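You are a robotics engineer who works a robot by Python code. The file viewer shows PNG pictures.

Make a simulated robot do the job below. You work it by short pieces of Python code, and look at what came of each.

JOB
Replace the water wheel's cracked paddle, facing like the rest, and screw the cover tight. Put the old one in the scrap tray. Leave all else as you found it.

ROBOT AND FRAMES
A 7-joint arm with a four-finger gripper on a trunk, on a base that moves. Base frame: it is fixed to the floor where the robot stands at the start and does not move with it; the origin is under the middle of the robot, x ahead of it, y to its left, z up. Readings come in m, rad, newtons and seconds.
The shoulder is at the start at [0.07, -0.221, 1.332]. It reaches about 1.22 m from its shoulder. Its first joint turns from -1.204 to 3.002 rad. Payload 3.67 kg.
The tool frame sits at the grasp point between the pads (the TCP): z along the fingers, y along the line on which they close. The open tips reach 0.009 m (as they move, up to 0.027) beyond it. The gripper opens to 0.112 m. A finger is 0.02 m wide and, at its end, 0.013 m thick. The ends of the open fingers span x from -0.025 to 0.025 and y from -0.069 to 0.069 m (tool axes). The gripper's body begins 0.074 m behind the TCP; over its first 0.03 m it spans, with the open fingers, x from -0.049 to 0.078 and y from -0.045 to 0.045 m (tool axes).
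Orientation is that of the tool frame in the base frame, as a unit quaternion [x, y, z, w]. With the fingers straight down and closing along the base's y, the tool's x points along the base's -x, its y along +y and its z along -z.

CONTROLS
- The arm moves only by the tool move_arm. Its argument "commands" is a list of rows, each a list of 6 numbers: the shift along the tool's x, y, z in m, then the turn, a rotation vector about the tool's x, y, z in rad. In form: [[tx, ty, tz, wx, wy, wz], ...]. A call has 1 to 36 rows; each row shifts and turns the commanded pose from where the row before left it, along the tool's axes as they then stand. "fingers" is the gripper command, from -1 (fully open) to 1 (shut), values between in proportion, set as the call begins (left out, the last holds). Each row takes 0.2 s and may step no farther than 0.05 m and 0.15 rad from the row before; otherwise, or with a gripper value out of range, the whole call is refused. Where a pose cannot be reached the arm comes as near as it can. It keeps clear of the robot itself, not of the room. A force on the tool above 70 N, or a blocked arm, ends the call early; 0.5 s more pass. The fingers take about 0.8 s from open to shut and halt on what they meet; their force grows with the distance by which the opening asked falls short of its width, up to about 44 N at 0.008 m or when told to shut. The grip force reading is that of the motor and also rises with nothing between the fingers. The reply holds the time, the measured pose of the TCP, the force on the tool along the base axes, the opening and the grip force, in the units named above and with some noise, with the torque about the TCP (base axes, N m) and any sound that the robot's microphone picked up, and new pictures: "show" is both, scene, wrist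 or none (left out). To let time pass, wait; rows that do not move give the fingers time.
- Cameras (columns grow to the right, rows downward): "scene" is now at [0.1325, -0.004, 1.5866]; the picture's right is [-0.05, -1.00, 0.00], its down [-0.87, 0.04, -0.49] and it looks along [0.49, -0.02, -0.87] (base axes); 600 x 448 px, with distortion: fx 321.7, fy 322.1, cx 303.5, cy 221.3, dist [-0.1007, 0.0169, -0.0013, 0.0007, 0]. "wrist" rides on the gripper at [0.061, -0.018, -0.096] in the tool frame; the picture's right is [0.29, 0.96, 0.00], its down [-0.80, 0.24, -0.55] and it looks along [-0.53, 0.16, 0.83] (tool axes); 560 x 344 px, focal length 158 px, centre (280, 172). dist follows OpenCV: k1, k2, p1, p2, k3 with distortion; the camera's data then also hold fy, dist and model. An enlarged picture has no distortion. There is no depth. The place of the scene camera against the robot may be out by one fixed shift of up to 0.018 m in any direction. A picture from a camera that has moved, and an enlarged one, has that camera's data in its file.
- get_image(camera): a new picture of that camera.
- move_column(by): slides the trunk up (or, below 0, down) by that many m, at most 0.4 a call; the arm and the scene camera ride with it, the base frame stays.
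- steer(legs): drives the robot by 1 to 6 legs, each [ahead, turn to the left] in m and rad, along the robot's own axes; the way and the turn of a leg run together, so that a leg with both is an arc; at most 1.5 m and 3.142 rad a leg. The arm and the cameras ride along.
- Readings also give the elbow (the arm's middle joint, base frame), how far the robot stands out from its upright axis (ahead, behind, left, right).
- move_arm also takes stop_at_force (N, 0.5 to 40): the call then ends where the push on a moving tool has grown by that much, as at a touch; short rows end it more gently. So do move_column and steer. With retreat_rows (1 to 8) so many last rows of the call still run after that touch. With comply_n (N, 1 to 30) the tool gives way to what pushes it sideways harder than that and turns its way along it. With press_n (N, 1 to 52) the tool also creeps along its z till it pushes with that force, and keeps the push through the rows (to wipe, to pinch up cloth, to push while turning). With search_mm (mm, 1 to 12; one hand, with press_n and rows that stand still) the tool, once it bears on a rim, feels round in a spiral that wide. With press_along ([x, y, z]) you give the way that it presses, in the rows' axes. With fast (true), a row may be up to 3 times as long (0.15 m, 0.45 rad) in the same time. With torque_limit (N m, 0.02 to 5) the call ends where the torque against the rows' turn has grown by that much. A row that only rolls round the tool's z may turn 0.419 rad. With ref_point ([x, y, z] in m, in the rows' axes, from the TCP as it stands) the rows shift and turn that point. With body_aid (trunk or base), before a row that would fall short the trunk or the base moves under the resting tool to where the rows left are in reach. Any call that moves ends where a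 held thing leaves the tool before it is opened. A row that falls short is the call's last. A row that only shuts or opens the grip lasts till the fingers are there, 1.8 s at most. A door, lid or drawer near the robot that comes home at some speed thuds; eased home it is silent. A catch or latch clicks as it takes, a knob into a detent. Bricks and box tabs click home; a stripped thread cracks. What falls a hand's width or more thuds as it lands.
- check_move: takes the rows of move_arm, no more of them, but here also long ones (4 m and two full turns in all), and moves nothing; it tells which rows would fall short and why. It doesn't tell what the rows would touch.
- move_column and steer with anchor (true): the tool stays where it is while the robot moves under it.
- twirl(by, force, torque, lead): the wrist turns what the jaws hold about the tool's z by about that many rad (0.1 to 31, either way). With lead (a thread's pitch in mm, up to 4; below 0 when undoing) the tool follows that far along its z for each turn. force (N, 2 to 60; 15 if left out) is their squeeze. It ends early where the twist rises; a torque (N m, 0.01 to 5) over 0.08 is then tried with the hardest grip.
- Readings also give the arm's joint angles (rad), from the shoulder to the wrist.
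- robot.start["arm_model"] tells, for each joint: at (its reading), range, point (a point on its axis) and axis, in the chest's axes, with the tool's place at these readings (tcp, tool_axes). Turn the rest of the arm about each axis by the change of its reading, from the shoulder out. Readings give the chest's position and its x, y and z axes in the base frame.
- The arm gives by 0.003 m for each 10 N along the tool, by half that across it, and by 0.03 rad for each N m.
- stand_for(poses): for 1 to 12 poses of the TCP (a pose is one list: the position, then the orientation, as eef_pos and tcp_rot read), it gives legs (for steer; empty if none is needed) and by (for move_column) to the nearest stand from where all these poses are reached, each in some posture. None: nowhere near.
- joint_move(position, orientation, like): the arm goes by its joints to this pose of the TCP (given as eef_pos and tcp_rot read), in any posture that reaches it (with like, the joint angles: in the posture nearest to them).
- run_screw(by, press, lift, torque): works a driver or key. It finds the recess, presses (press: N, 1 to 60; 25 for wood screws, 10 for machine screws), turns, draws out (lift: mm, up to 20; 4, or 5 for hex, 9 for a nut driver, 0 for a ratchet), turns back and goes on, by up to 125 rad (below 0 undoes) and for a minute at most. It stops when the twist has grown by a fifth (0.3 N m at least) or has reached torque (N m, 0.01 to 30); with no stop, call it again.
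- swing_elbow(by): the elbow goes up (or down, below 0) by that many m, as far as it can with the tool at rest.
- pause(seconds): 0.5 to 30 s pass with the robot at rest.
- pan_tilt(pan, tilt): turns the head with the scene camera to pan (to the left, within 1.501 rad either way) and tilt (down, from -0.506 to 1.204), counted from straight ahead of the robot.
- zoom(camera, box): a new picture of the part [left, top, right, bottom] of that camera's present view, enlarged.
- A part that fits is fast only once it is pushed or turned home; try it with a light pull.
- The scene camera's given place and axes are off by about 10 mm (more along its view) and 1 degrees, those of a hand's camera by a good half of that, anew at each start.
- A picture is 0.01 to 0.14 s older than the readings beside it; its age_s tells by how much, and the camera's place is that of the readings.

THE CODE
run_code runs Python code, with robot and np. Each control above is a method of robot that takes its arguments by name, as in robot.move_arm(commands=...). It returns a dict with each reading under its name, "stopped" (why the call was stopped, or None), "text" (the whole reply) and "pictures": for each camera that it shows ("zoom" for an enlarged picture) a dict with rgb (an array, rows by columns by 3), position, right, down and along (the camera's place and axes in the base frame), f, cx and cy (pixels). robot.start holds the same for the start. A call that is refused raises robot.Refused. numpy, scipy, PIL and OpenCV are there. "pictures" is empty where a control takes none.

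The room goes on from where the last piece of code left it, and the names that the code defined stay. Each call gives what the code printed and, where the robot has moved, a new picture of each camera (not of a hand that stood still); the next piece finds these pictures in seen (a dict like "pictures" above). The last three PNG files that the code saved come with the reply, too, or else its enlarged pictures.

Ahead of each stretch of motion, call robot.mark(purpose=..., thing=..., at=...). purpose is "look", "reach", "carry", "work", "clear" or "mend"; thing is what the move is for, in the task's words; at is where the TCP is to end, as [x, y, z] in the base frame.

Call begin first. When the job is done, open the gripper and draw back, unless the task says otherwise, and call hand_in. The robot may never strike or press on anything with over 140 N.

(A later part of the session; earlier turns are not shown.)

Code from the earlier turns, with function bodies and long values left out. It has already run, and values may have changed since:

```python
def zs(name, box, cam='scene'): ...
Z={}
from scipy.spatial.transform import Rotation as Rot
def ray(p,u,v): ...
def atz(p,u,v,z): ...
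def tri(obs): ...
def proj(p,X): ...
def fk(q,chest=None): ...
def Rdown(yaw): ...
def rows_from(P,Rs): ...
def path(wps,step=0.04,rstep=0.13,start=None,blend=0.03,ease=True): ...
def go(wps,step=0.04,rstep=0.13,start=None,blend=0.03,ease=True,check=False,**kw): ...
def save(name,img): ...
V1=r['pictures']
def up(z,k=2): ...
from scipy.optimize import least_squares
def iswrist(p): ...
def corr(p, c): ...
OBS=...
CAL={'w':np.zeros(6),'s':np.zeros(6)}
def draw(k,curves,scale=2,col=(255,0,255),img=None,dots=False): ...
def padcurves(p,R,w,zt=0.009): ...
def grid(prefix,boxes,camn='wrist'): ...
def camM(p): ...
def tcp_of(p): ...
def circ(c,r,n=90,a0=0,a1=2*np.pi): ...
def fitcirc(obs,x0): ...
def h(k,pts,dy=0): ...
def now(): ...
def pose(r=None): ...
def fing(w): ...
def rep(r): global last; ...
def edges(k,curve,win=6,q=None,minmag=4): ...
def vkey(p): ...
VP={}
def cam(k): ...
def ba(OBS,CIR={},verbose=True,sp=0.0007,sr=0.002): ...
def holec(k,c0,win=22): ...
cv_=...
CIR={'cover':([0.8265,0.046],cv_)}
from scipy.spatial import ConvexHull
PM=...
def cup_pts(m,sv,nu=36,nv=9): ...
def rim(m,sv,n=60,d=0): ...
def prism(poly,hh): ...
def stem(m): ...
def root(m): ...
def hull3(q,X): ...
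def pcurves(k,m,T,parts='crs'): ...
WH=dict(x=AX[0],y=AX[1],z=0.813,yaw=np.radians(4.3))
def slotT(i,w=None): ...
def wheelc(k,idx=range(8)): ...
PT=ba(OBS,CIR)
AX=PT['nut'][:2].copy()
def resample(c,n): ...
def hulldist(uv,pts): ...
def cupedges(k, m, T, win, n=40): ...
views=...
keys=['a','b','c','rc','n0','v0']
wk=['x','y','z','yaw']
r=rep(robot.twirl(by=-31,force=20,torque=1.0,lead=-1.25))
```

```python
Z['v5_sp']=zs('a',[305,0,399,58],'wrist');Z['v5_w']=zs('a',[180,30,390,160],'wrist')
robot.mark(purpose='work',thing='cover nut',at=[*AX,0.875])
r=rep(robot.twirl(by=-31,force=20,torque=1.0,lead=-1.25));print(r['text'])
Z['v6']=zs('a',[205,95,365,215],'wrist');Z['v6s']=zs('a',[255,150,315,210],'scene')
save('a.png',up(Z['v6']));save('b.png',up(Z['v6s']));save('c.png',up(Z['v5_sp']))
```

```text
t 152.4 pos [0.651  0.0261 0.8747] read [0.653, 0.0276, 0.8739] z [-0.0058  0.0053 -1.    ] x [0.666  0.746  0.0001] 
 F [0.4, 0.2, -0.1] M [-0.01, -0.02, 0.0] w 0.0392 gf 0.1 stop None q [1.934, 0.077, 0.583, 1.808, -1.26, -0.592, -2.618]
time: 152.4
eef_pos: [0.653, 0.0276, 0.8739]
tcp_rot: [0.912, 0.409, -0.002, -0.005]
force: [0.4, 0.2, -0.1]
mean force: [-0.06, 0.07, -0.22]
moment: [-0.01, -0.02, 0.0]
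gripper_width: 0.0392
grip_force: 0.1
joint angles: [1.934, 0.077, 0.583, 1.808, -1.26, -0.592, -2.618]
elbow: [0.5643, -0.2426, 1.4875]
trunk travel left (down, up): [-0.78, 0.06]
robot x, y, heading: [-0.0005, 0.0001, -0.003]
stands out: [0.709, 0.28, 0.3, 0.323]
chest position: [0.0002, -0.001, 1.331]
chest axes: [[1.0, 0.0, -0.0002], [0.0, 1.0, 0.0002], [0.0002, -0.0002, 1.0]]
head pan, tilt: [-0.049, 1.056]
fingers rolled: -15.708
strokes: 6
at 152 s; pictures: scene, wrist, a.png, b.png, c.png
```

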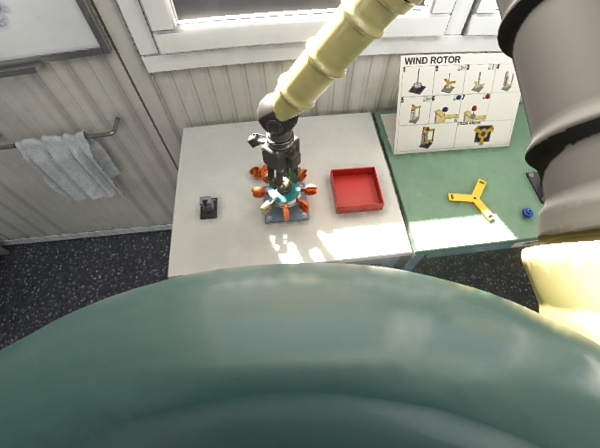

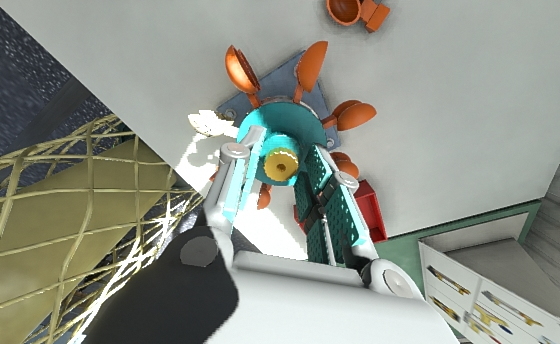

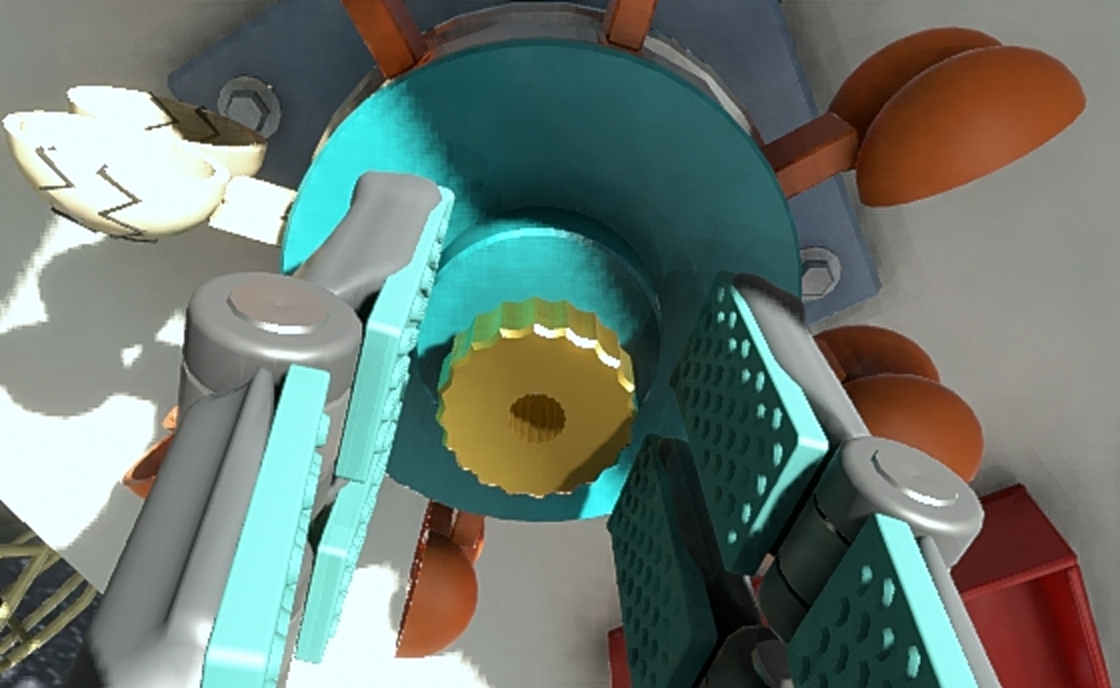

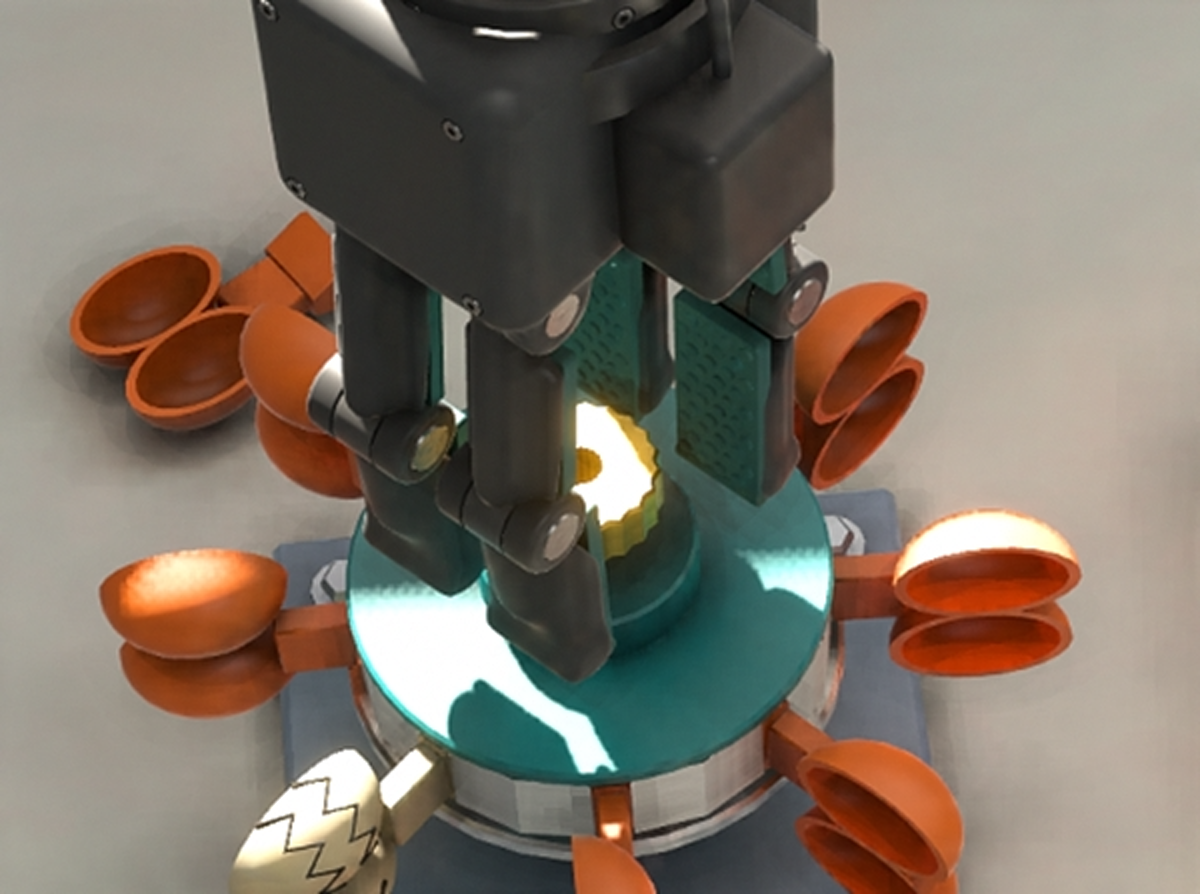

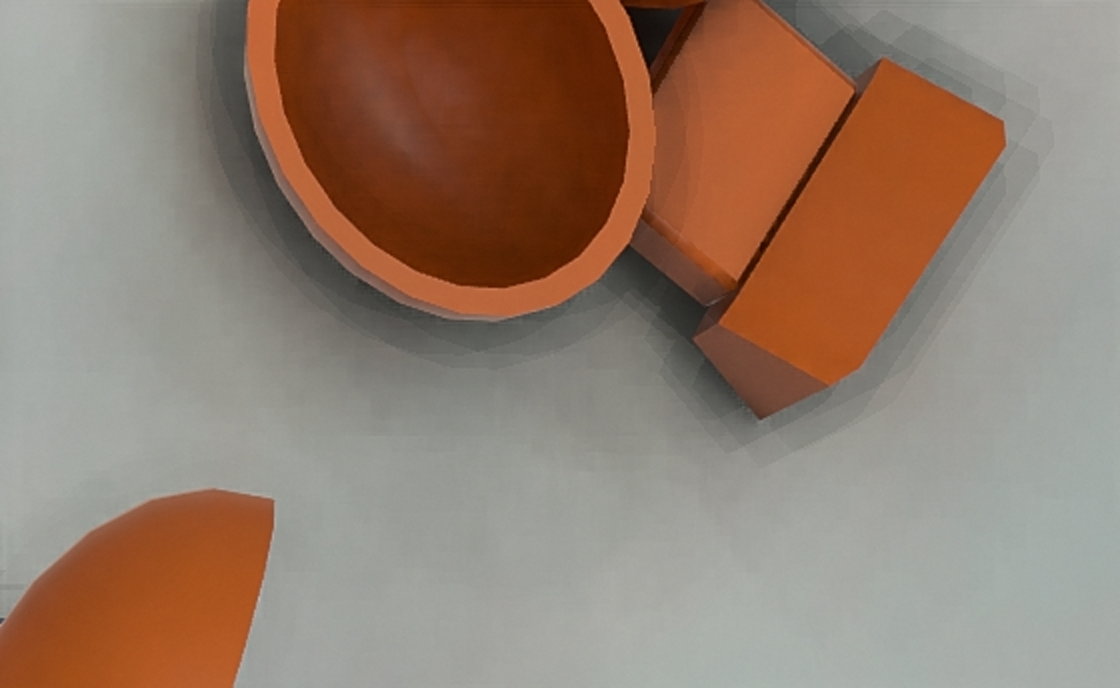

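```python
Z['v6_sp']=zs('a',[305,0,399,58],'wrist')
robot.mark(purpose='work',thing='cover nut',at=[*AX,0.878])
r=rep(robot.twirl(by=-31,force=20,torque=1.0,lead=-1.25));print(r['text'])
Z['v7']=zs('a',[205,95,365,215],'wrist');Z['v7s']=zs('a',[255,150,315,210],'scene')
save('a.png',up(Z['v7']));save('b.png',up(Z['v7s']))
```

```text
t 182.6 pos [0.6522 0.0272 0.8787] read [0.6536, 0.0274, 0.8789] z [-0.012   0.0013 -0.9999] x [ 0.5955  0.8034 -0.0061] 
 F [0.1, 0.1, -0.8] M [0.04, -0.04, 0.02] w 0.0268 gf 43.6 stop it has come off its thread and is still held q [1.843, 0.199, 0.731, 1.806, -1.41, -0.761, -2.66]
time: 182.6
eef_pos: [0.6536, 0.0274, 0.8789]
tcp_rot: [0.893, 0.451, -0.006, -0.004]
force: [0.1, 0.1, -0.8]
moment: [0.04, -0.04, 0.02]
gripper_width: 0.0268
grip_force: 43.6
joint angles: [1.843, 0.199, 0.731, 1.806, -1.41, -0.761, -2.66]
elbow: [0.571, -0.3017, 1.4461]
trunk travel left (down, up): [-0.781, 0.059]
robot x, y, heading: [-0.0005, 0.0001, -0.003]
stands out: [0.708, 0.28, 0.3, 0.384]
chest position: [0.0005, -0.0004, 1.3332]
chest axes: [[1.0, 0.0, -0.0002], [0.0, 1.0, 0.0003], [0.0002, -0.0003, 1.0]]
head pan, tilt: [-0.049, 1.056]
fingers rolled: -3.543
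strokes: 4
stopped: it has come off its thread and is still held
at 183 s; pictures: scene, wrist, a.png, b.png
```

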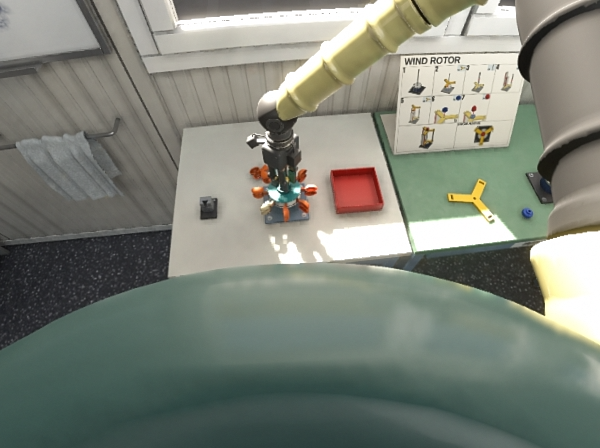

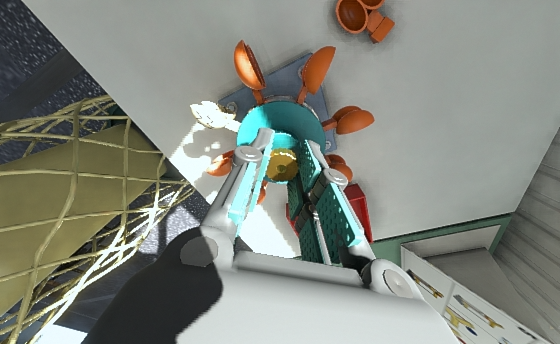

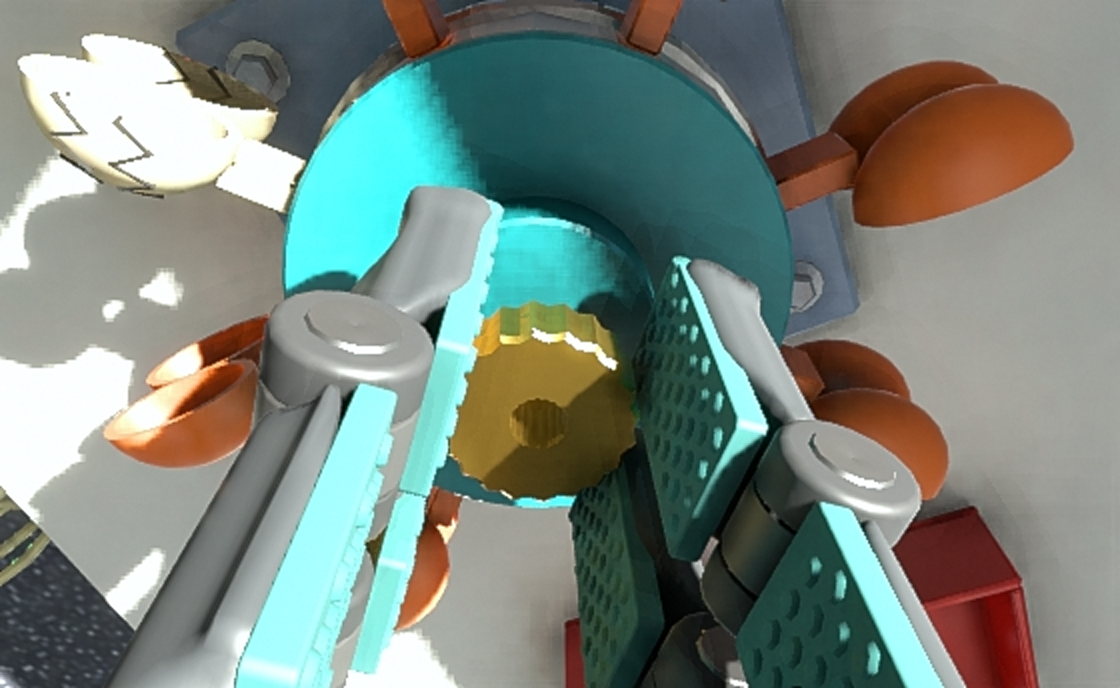

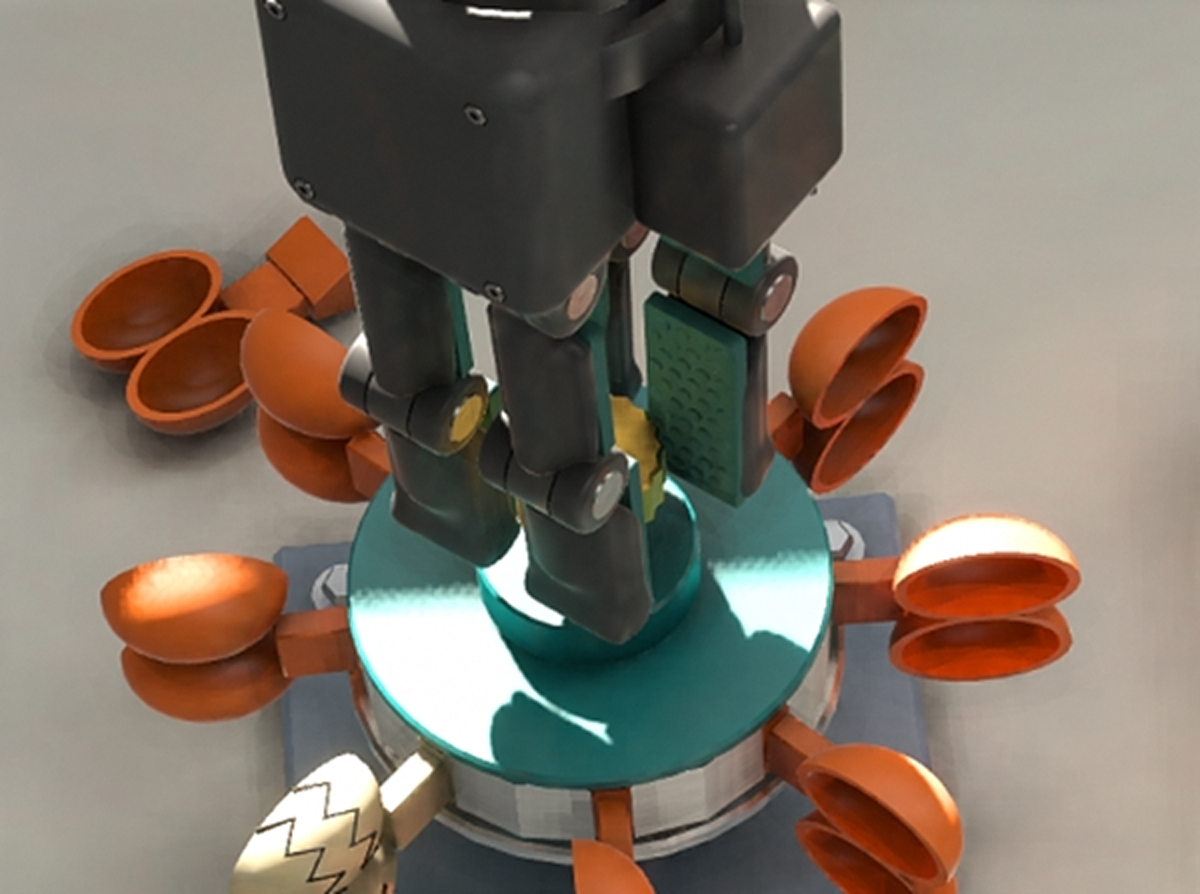

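```python
Z['v7_sp']=zs('a',[315,0,409,58],'wrist');Z['v7_w']=zs('a',[180,30,390,160],'wrist')
NUTREF=dict(tcp=now(),uv=(269,211))
# align later wrist views to the wheel model
def align(ks,idxs,wins=(10,6,4),extra=None):
    key=vkey(Z[ks[0]])
    for win in wins:
        D=[(k,i,s,E) for k,idx in zip(ks,idxs) for i in idx for s,E in cupedges(k,PM,slotT(i),win)]
        CP={s:cup_pts(PM,s) for s in (1,-1)}
        def res(x):
            out=[x[:3]/0.001*2,x[3:]/0.003*2]
            for k,i,s,E in D:
                p,R=slotT(i);out.append(hulldist(proj(corr(corr(Z[k],CAL['w']),x),p+R.apply(CP[s])),E))
            return np.concatenate(out)
        s=least_squares(res,VP.get(key,np.zeros(6)),x_scale=0.001,loss='cauchy',f_scale=1.0);VP[key]=s.x
    print(ks,s.x,np.median(np.abs(s.fun)),len(s.fun))
align(['v5_w','v5'],[[0,1,2],[0]]);align(['v7_w','v7'],[[0,1,2],[0]])
def rimedges(k,m,T,win,cups=(1,-1),d=0,n=50):
    p,R=T;return [(s,np.array([e[1:] for e in edges(k,p+R.apply(rim(m,s,n,d)),win,minmag=5)])) for s in cups]
def planeres(q,T,m,s,E,d):
    p,R=T;o=R.inv().apply(q['position']-p)
    D=q['along']+((E[:,0]-q['cx'])/q['f'])[:,None]*q['right']+((E[:,1]-q['cy'])/q['f'])[:,None]*q['down'];D=R.inv().apply(D)
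    X=o+D*((-m['n0']-o[1])/D[:,1])[:,None]
    x=(X[:,0]-m['rc'])/(m['a']-d);z=(X[:,2]-s*m['v0'])/(m['b']-d);rr=np.hypot(x,z)
    return (rr-1)/np.hypot(x/(m['a']-d),z/(m['b']-d))*rr
def spT(x):
    R=Rot.from_euler('z',x[3])*Rot.from_euler('y',x[4])*Rot.from_euler('x',-np.pi/2+x[5])
    return np.array(x[:3])-R.apply([PM['rc'],-PM['n0'],0]),R
SP=np.array([0.7632,0.1162,0.763,np.radians(124),np.radians(2),0])
print(spT(SP)[1].as_matrix())
def spc(k): 
    T=spT(SP);return pcurves(k,PM,T)+[T[0]+T[1].apply(rim(PM,s,60,0.0017)) for s in (1,-1)]
save('a.png',draw('v7_sp',spc('v7_sp')));save('b.png',draw('spare',spc('spare')));save('c.png',draw('v2_2',spc('v2_2')))
zt=0.748
print('table',[atz(cam('s_all'),u,v,zt)[:2] for u,v in [(35,9),(15,230),(598,341),(480,352),(535,0)]],[atz(cam(V1['wrist']),u,v,zt)[:2] for u,v in [(479,63),(290,2),(390,185)]])
print('tray',[atz(cam('s_all'),u,v,zt+0.03)[:2] for u,v in [(419,121),(533,112),(557,207),(435,217)]],[atz(cam('v2'),u,v,zt+0.03)[:2] for u,v in [(10,10),(176,53),(72,141)]])
```

```text
['v5_w', 'v5'] [0.0002 0.0015 0.0001 0.0079 0.0064 0.0005] 0.28419574096916733 156
['v7_w', 'v7'] [0.0002 0.0014 0.0006 0.0071 0.0096 0.    ] 0.3129925871042616 162
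[[-0.5589  0.0195 -0.829 ]
 [ 0.8285 -0.0289 -0.5592]
 [-0.0349 -0.9994  0.    ]]
table [array([0.989 , 0.3856]), array([0.6374, 0.3603]), array([ 0.4674, -0.2839]), array([ 0.461 , -0.1563]), array([ 0.9719, -0.2962])] [array([0.434 , 0.3467]), array([0.4524, 0.058 ]), array([0.6659, 0.3692])]
tray [array([ 0.7485, -0.1148]), array([ 0.7553, -0.2535]), array([ 0.6192, -0.2593]), array([ 0.6128, -0.1207])] [array([ 0.6146, -0.2635]), array([ 0.604 , -0.1067]), array([ 0.7578, -0.2614])]
at 183 s; pictures: a.png, b.png, c.png
```

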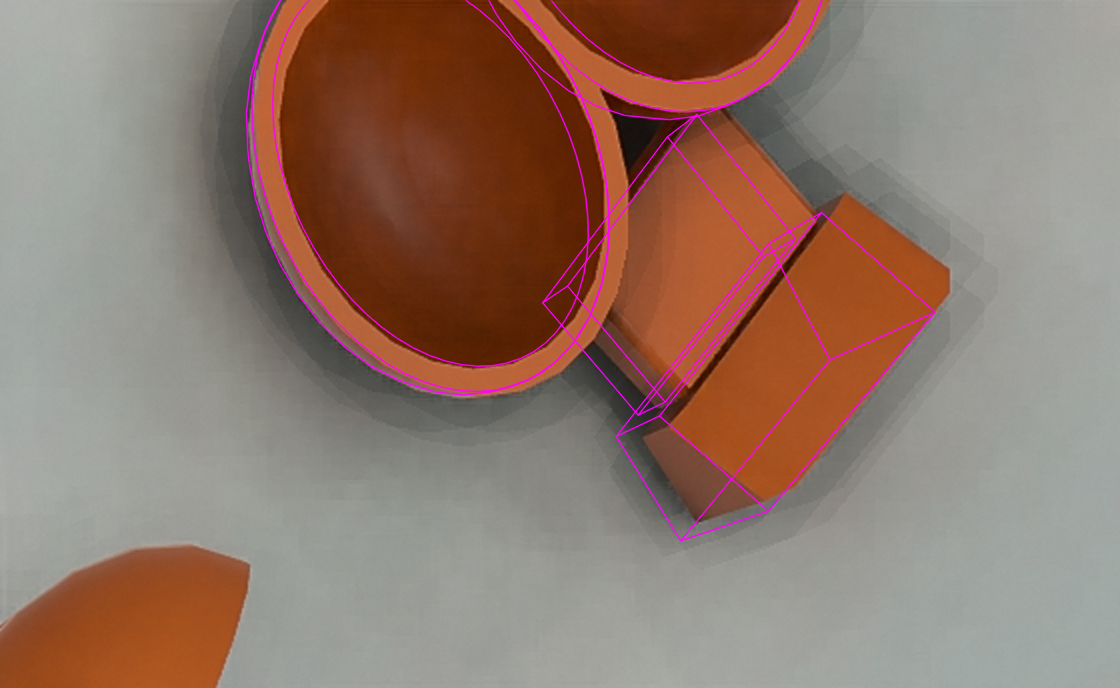

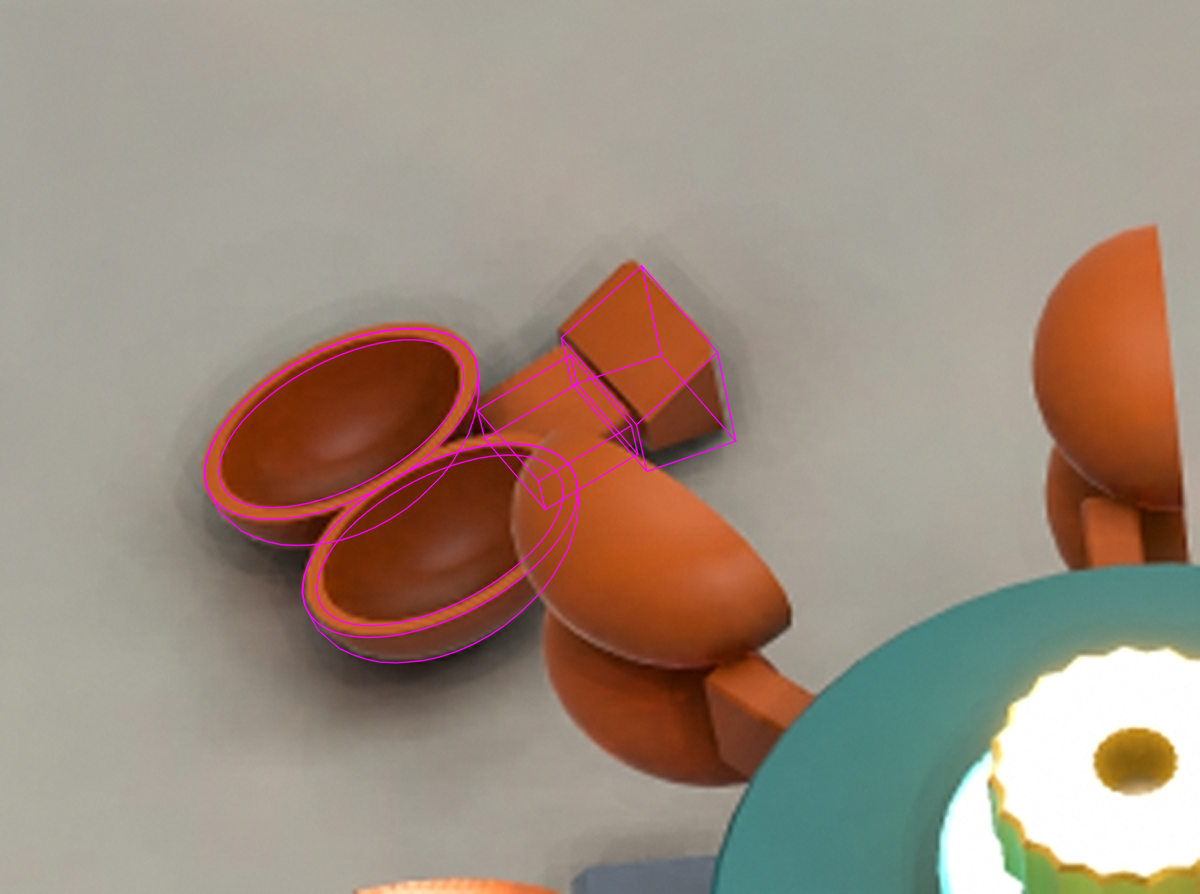

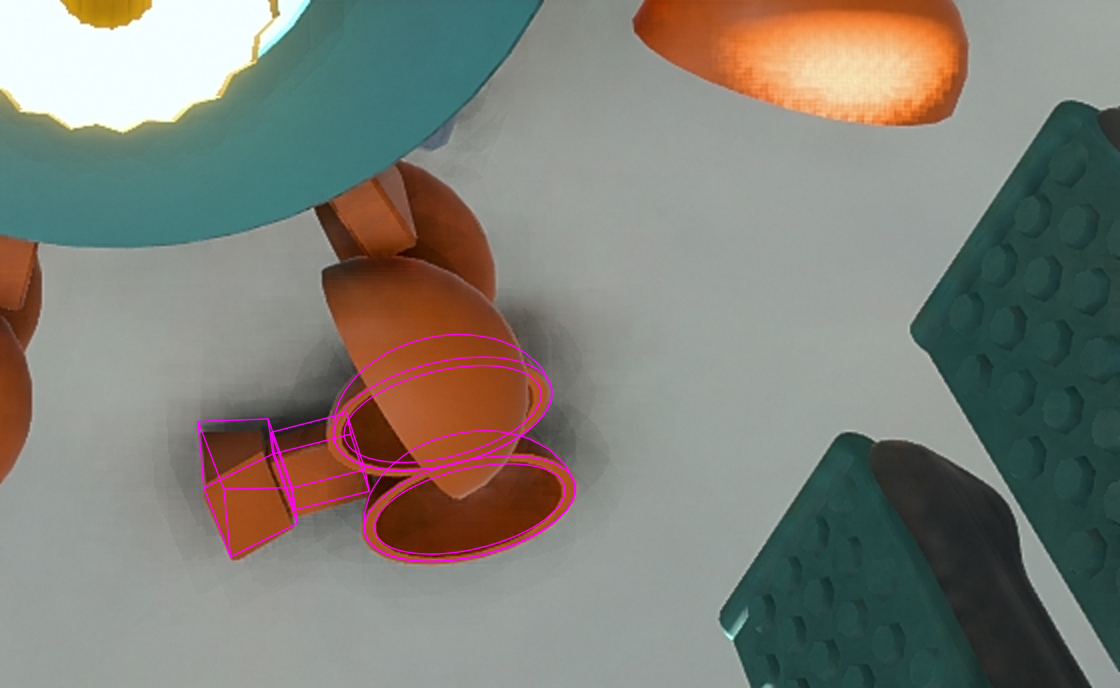

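```python
NUTP=np.array([0.512,-0.035])
p,R=now()
D=lambda d:Rdown(np.radians(d))
robot.mark(purpose='carry',thing='cover nut',at=[*NUTP,0.778])
wps=[([*AX,0.905],D(228)),([*(NUTP+[0.005,0.002]),0.89],D(185)),([*NUTP,0.83],D(180)),([*NUTP,0.788],D(180))]
go(wps,check=True,step=0.03,blend=0.025)
r=go(wps,step=0.03,blend=0.025,show='none')
Z['v8_w']=zs('a',[150,0,450,185],'wrist');Z['v8_s']=zs('a',[250,160,370,280],'scene')
r=go([([*NUTP,0.772],D(180))],step=0.003,ease=False,stop_at_force=3,show='none')
Z['v9']=zs('a',[205,95,365,215],'wrist');Z['v9s']=zs('a',[280,215,340,275],'scene')
save('a.png',up(Z['v8_w']));save('b.png',up(Z['v9']));save('c.png',up(Z['v8_s']))
```

```text
12 every row is in reach
t 185.4 pos [ 0.5115 -0.0347  0.7885] read [0.513, -0.0365, 0.7892] z [-0.0022 -0.0034 -1.    ] x [ 1.      0.0047 -0.0022] 
 F [0.2, 1.1, -1.0] M [-0.01, -0.03, -0.01] w 0.0268 gf 44.2 stop None q [1.77, 0.195, 0.562, 2.059, -1.925, -0.634, -1.21]
t 187.1 pos [ 0.5126 -0.0364  0.7775] read [0.5144, -0.0363, 0.7771] z [-0.0008  0.0002 -1.    ] x [ 1.      0.0065 -0.0008] 
 F [0.3, 0.8, 1.7] M [0.02, -0.02, -0.01] w 0.0268 gf 43.7 stop stopped in row 6: the force on the tool changed by as much as was asked; the commanded pose now lies on the row's line, as far along as the tool got q [1.752, 0.188, 0.553, 2.042, -1.944, -0.627, -1.199]
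at 187 s; pictures: scene, wrist, a.png, b.png, c.png
```

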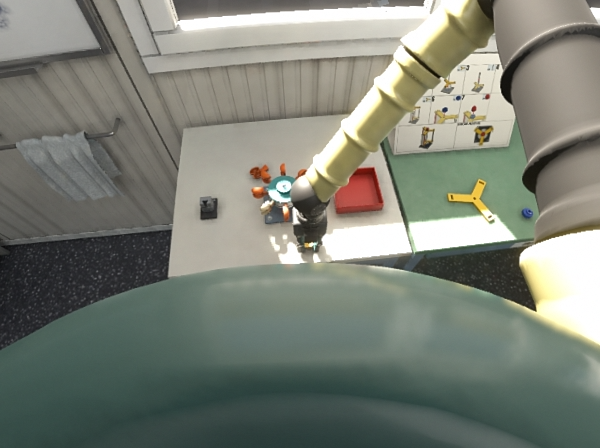

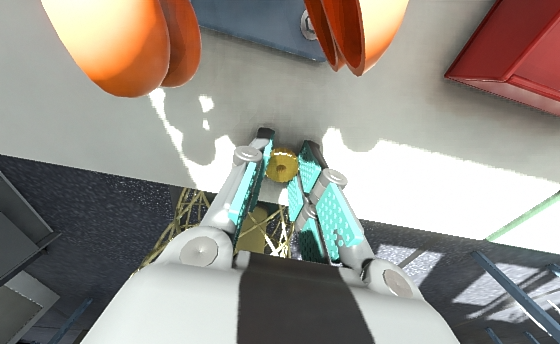

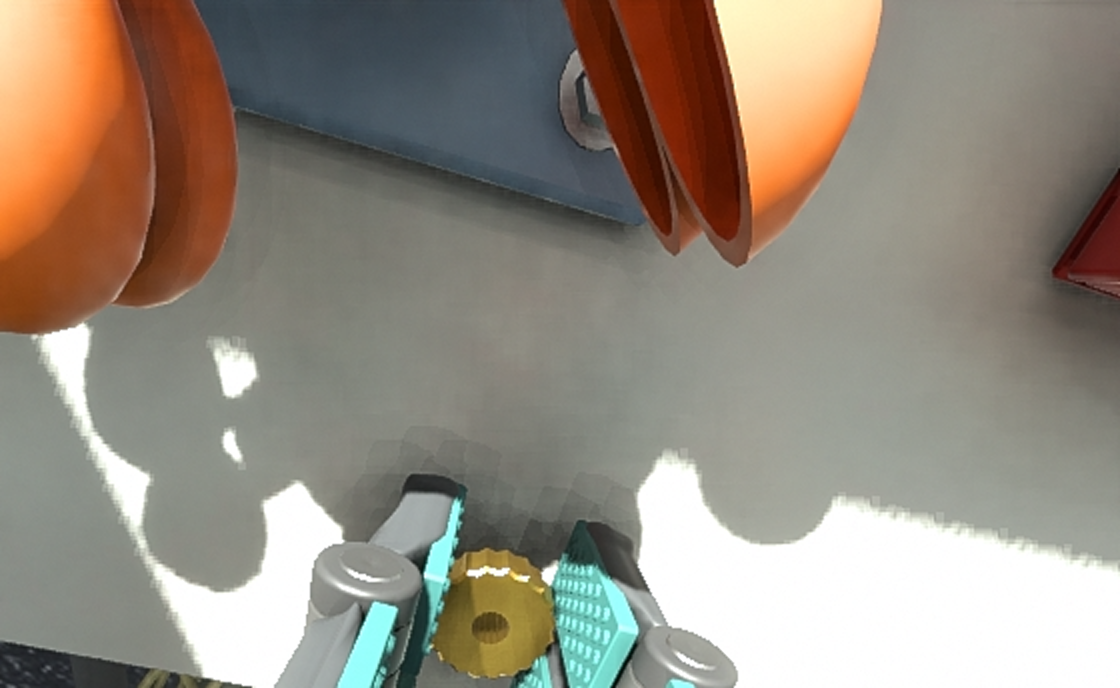

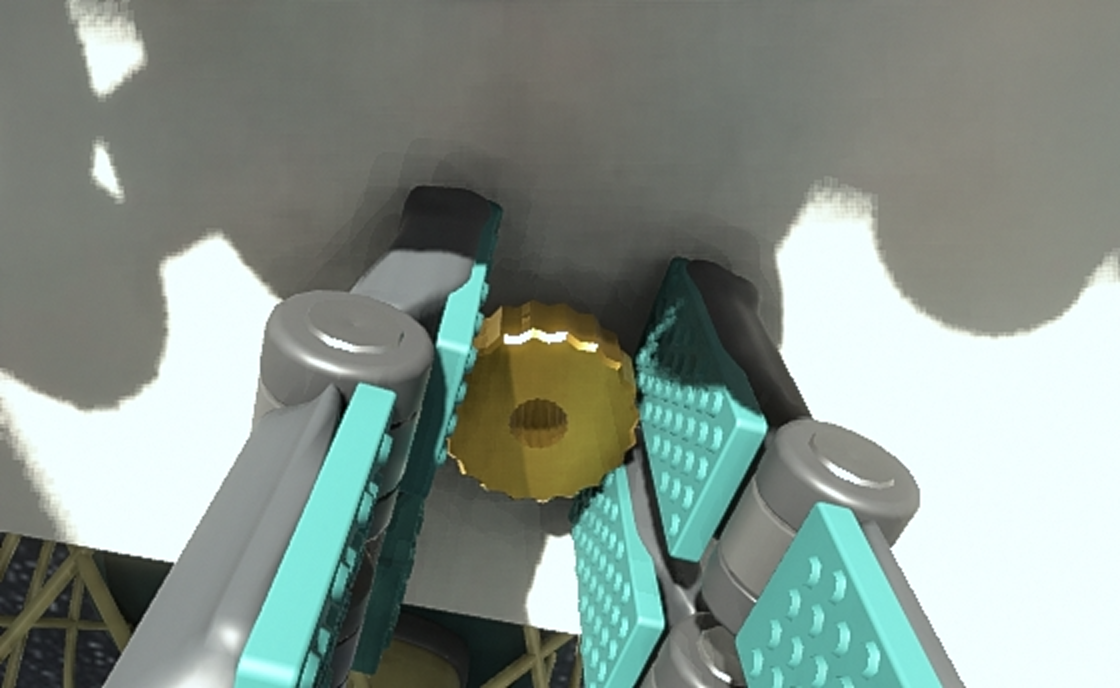

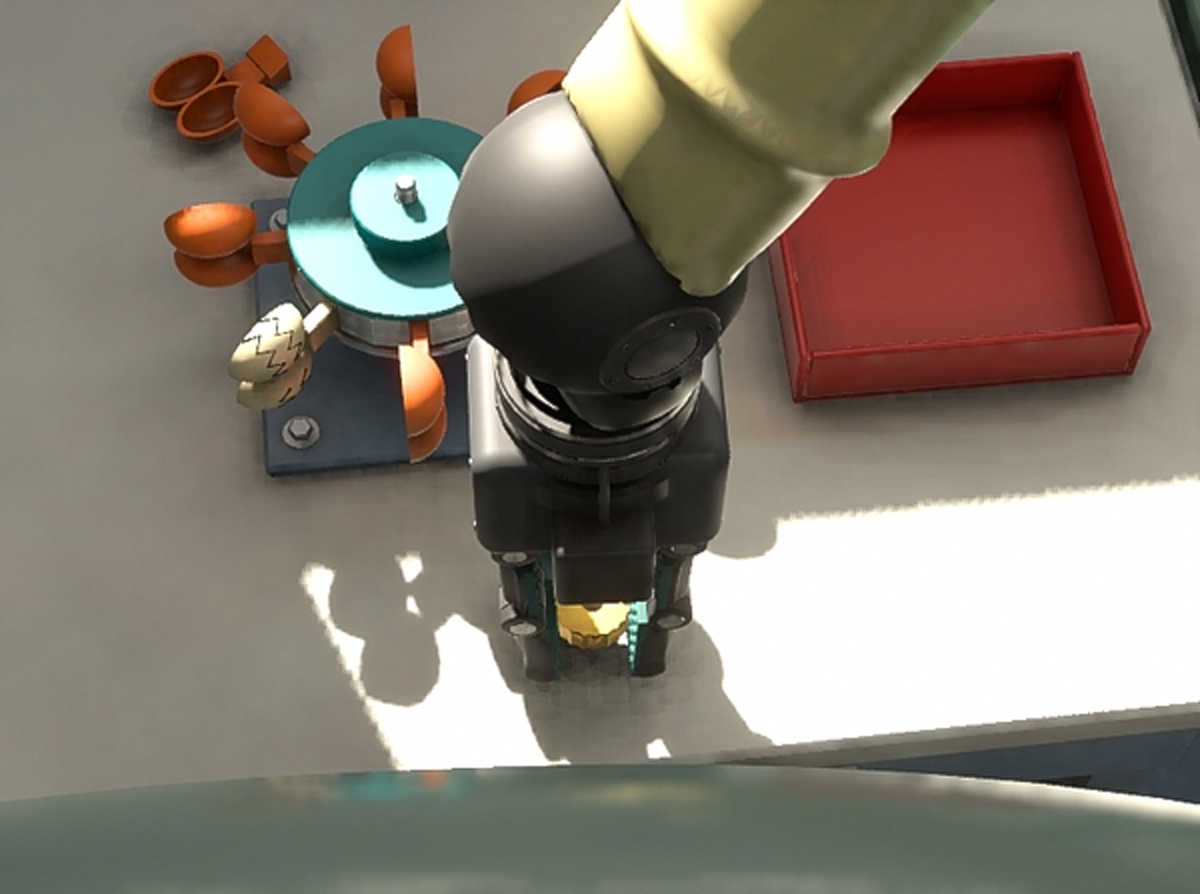

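```python
NUTPARK=now()
robot.mark(purpose='clear',thing='cover nut',at=[*NUTP,0.80])
p,R=now()
rows=[[0]*6,[0,0,-0.002,0,0,0]]
P,Rs=path([([*p[:2],0.885],D(180)),([*AX,0.895],D(160)),([*AX,0.872],D(160))],step=0.035,blend=0.03,start=(p+[0,0,0.002],R))
allrows=rows+rows_from(P,Rs)
robot.mark(purpose='reach',thing='cover',at=[*AX,0.856])
r=rep(robot.move_arm(commands=allrows,fingers=fing(0.058),show='none'))
Z['v10']=zs('a',[205,95,365,215],'wrist');Z['v10_w']=zs('a',[180,30,390,160],'wrist');Z['v10_s']=zs('a',[250,160,370,280],'scene');Z['v10_sp']=zs('a',[130,0,224,58],'wrist')
p,R=now()
C=padcurves(p,R,r['gripper_width'],0.0255)+[circ([*AX,0.838],0.021),circ([*AX,0.8263],0.0456),circ([*AX,0.846],0.004)]
save('a.png',draw('v10',C));save('b.png',up(Z['v10_s']))
```

```text
t 190.2 pos [0.654  0.0274 0.8722] read [0.6528, 0.0285, 0.872] z [-0.0041 -0.0026 -1.    ] x [ 0.938  -0.3467 -0.0029] 
 F [-0.1, 0.2, 0.0] M [-0.03, 0.02, 0.02] w 0.0585 gf 0.0 stop None q [1.857, 0.168, 0.696, 1.803, -1.4, -0.723, -1.363]
at 190 s; pictures: scene, wrist, a.png, b.png
```

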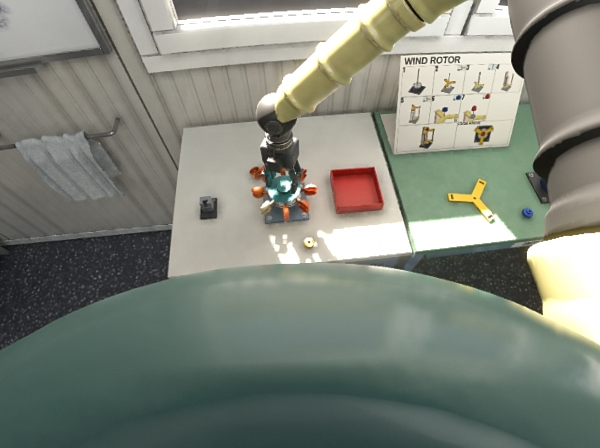

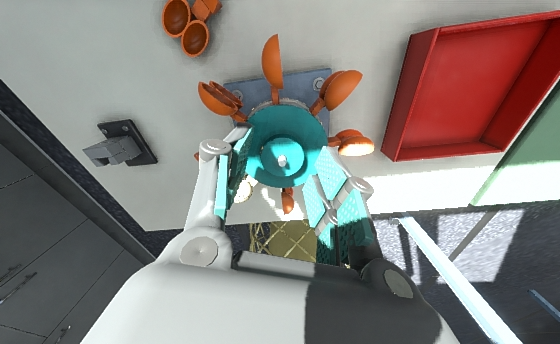

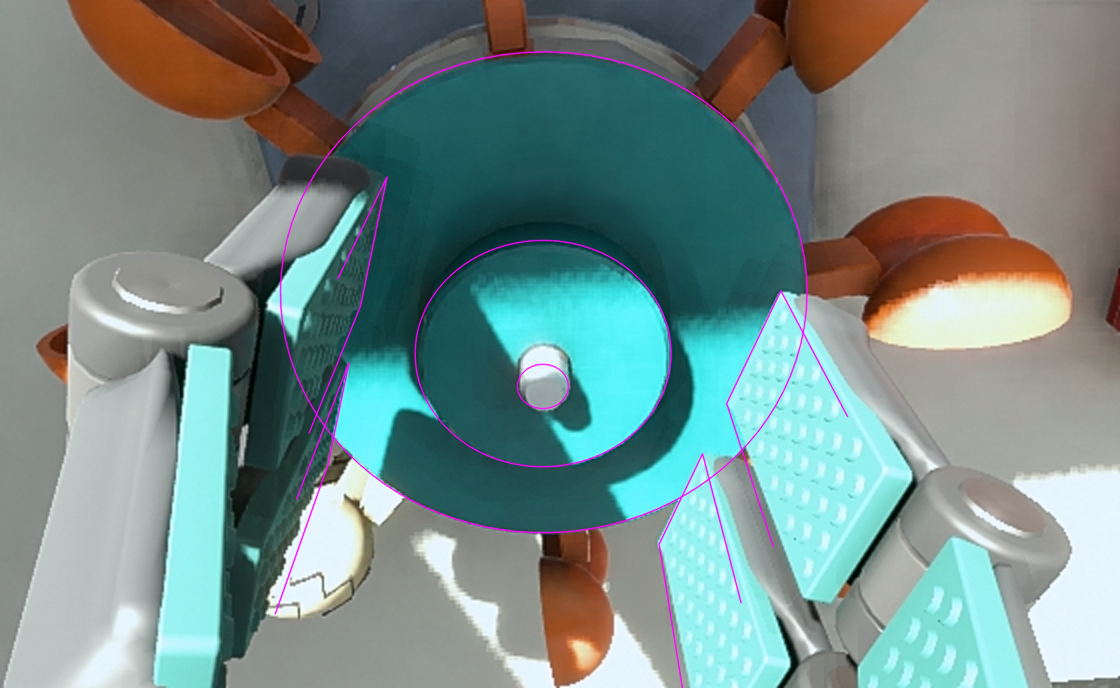

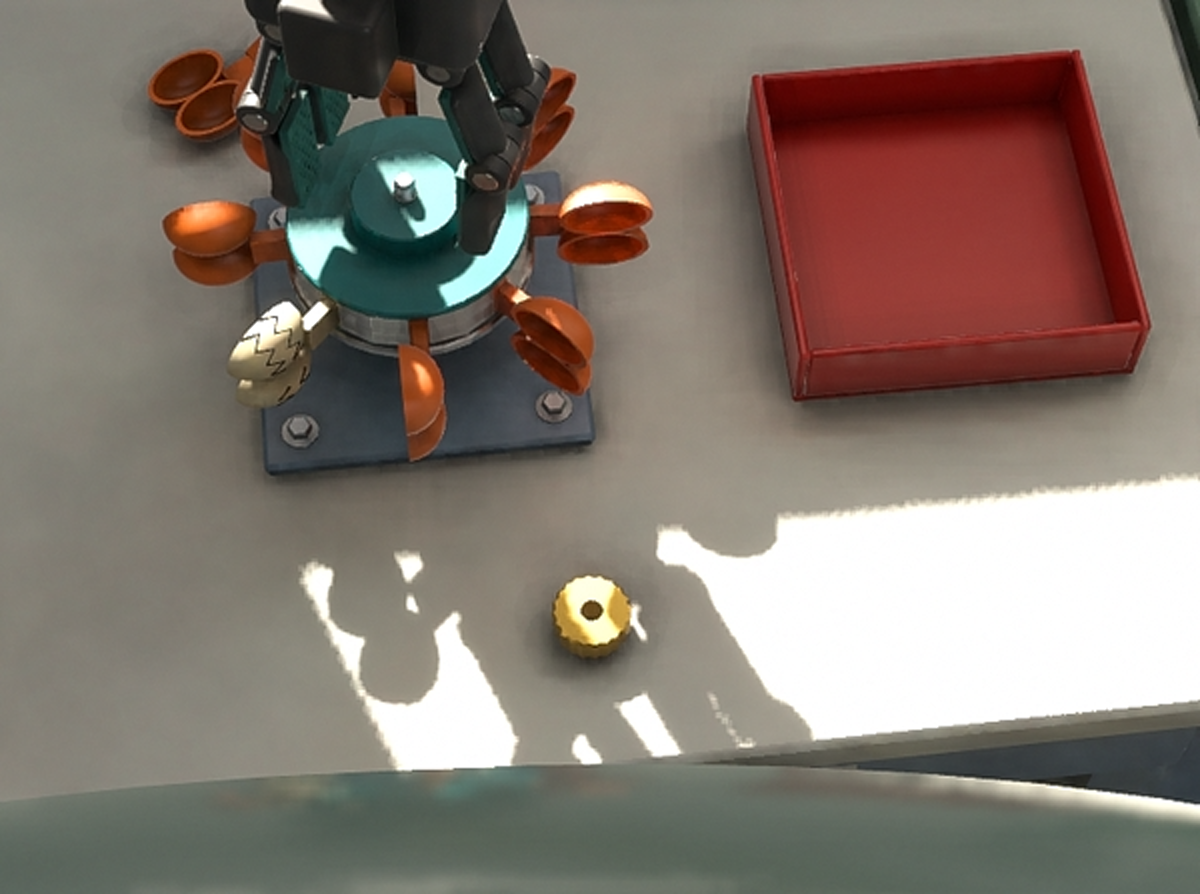

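```python
Z['v10_sp2']=zs('a',[145,0,245,62],'wrist')
tgt=[*AX,0.8558]
robot.mark(purpose='reach',thing='cover',at=tgt)
r=go([(tgt,D(160))],step=0.005,stop_at_force=6,show='none')
r=rep(robot.move_arm(commands=[[0]*6],fingers=fing(0.033),show='none'))
COVREF=dict(tcp=now());Z['v11']=zs('a',[205,95,365,215],'wrist')
save('a.png',up(Z['v11']))
if r['gripper_width']>0.035 and r['gripper_width']<0.044:
    p,R=now()
    robot.mark(purpose='carry',thing='cover',at=[*p[:2],0.888])
    r=rep(robot.move_arm(commands=[[0,0,-0.004,0,0,0]]*8,stop_at_force=12,show='none'))
    Z['v12']=zs('a',[205,95,365,215],'wrist');Z['v12s']=zs('a',[255,150,315,215],'scene')
    save('b.png',up(Z['v12']));save('c.png',up(Z['v12s']))
```

```text
t 191.7 pos [0.6521 0.0256 0.8552] read [0.6527, 0.0258, 0.8565] z [ 0.0069 -0.0021 -1.    ] x [ 0.9381 -0.3462  0.0072] 
 F [-0.1, 0.5, -0.9] M [0.02, -0.02, 0.04] w 0.0585 gf 0.0 stop None q [1.841, 0.154, 0.674, 1.796, -1.433, -0.695, -1.335]
t 192.6 pos [0.6519 0.0249 0.8559] read [0.652, 0.0258, 0.8567] z [ 0.0077  0.0058 -1.    ] x [ 0.9383 -0.3459  0.0052] 
 F [1.8, 1.3, 0.8] M [0.04, 0.0, -0.03] w 0.0399 gf 30.4 stop None q [1.841, 0.157, 0.674, 1.799, -1.436, -0.688, -1.335]
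t 194.6 pos [0.6521 0.0258 0.8874] read [0.6524, 0.0246, 0.8888] z [ 0.0078  0.0037 -1.    ] x [ 0.9381 -0.3463  0.006 ] 
 F [0.0, 0.7, -0.4] M [0.05, -0.01, -0.01] w 0.0399 gf 29.6 stop None q [1.881, 0.178, 0.696, 1.826, -1.403, -0.717, -1.354]
at 195 s; pictures: scene, wrist, a.png, b.png, c.png
```

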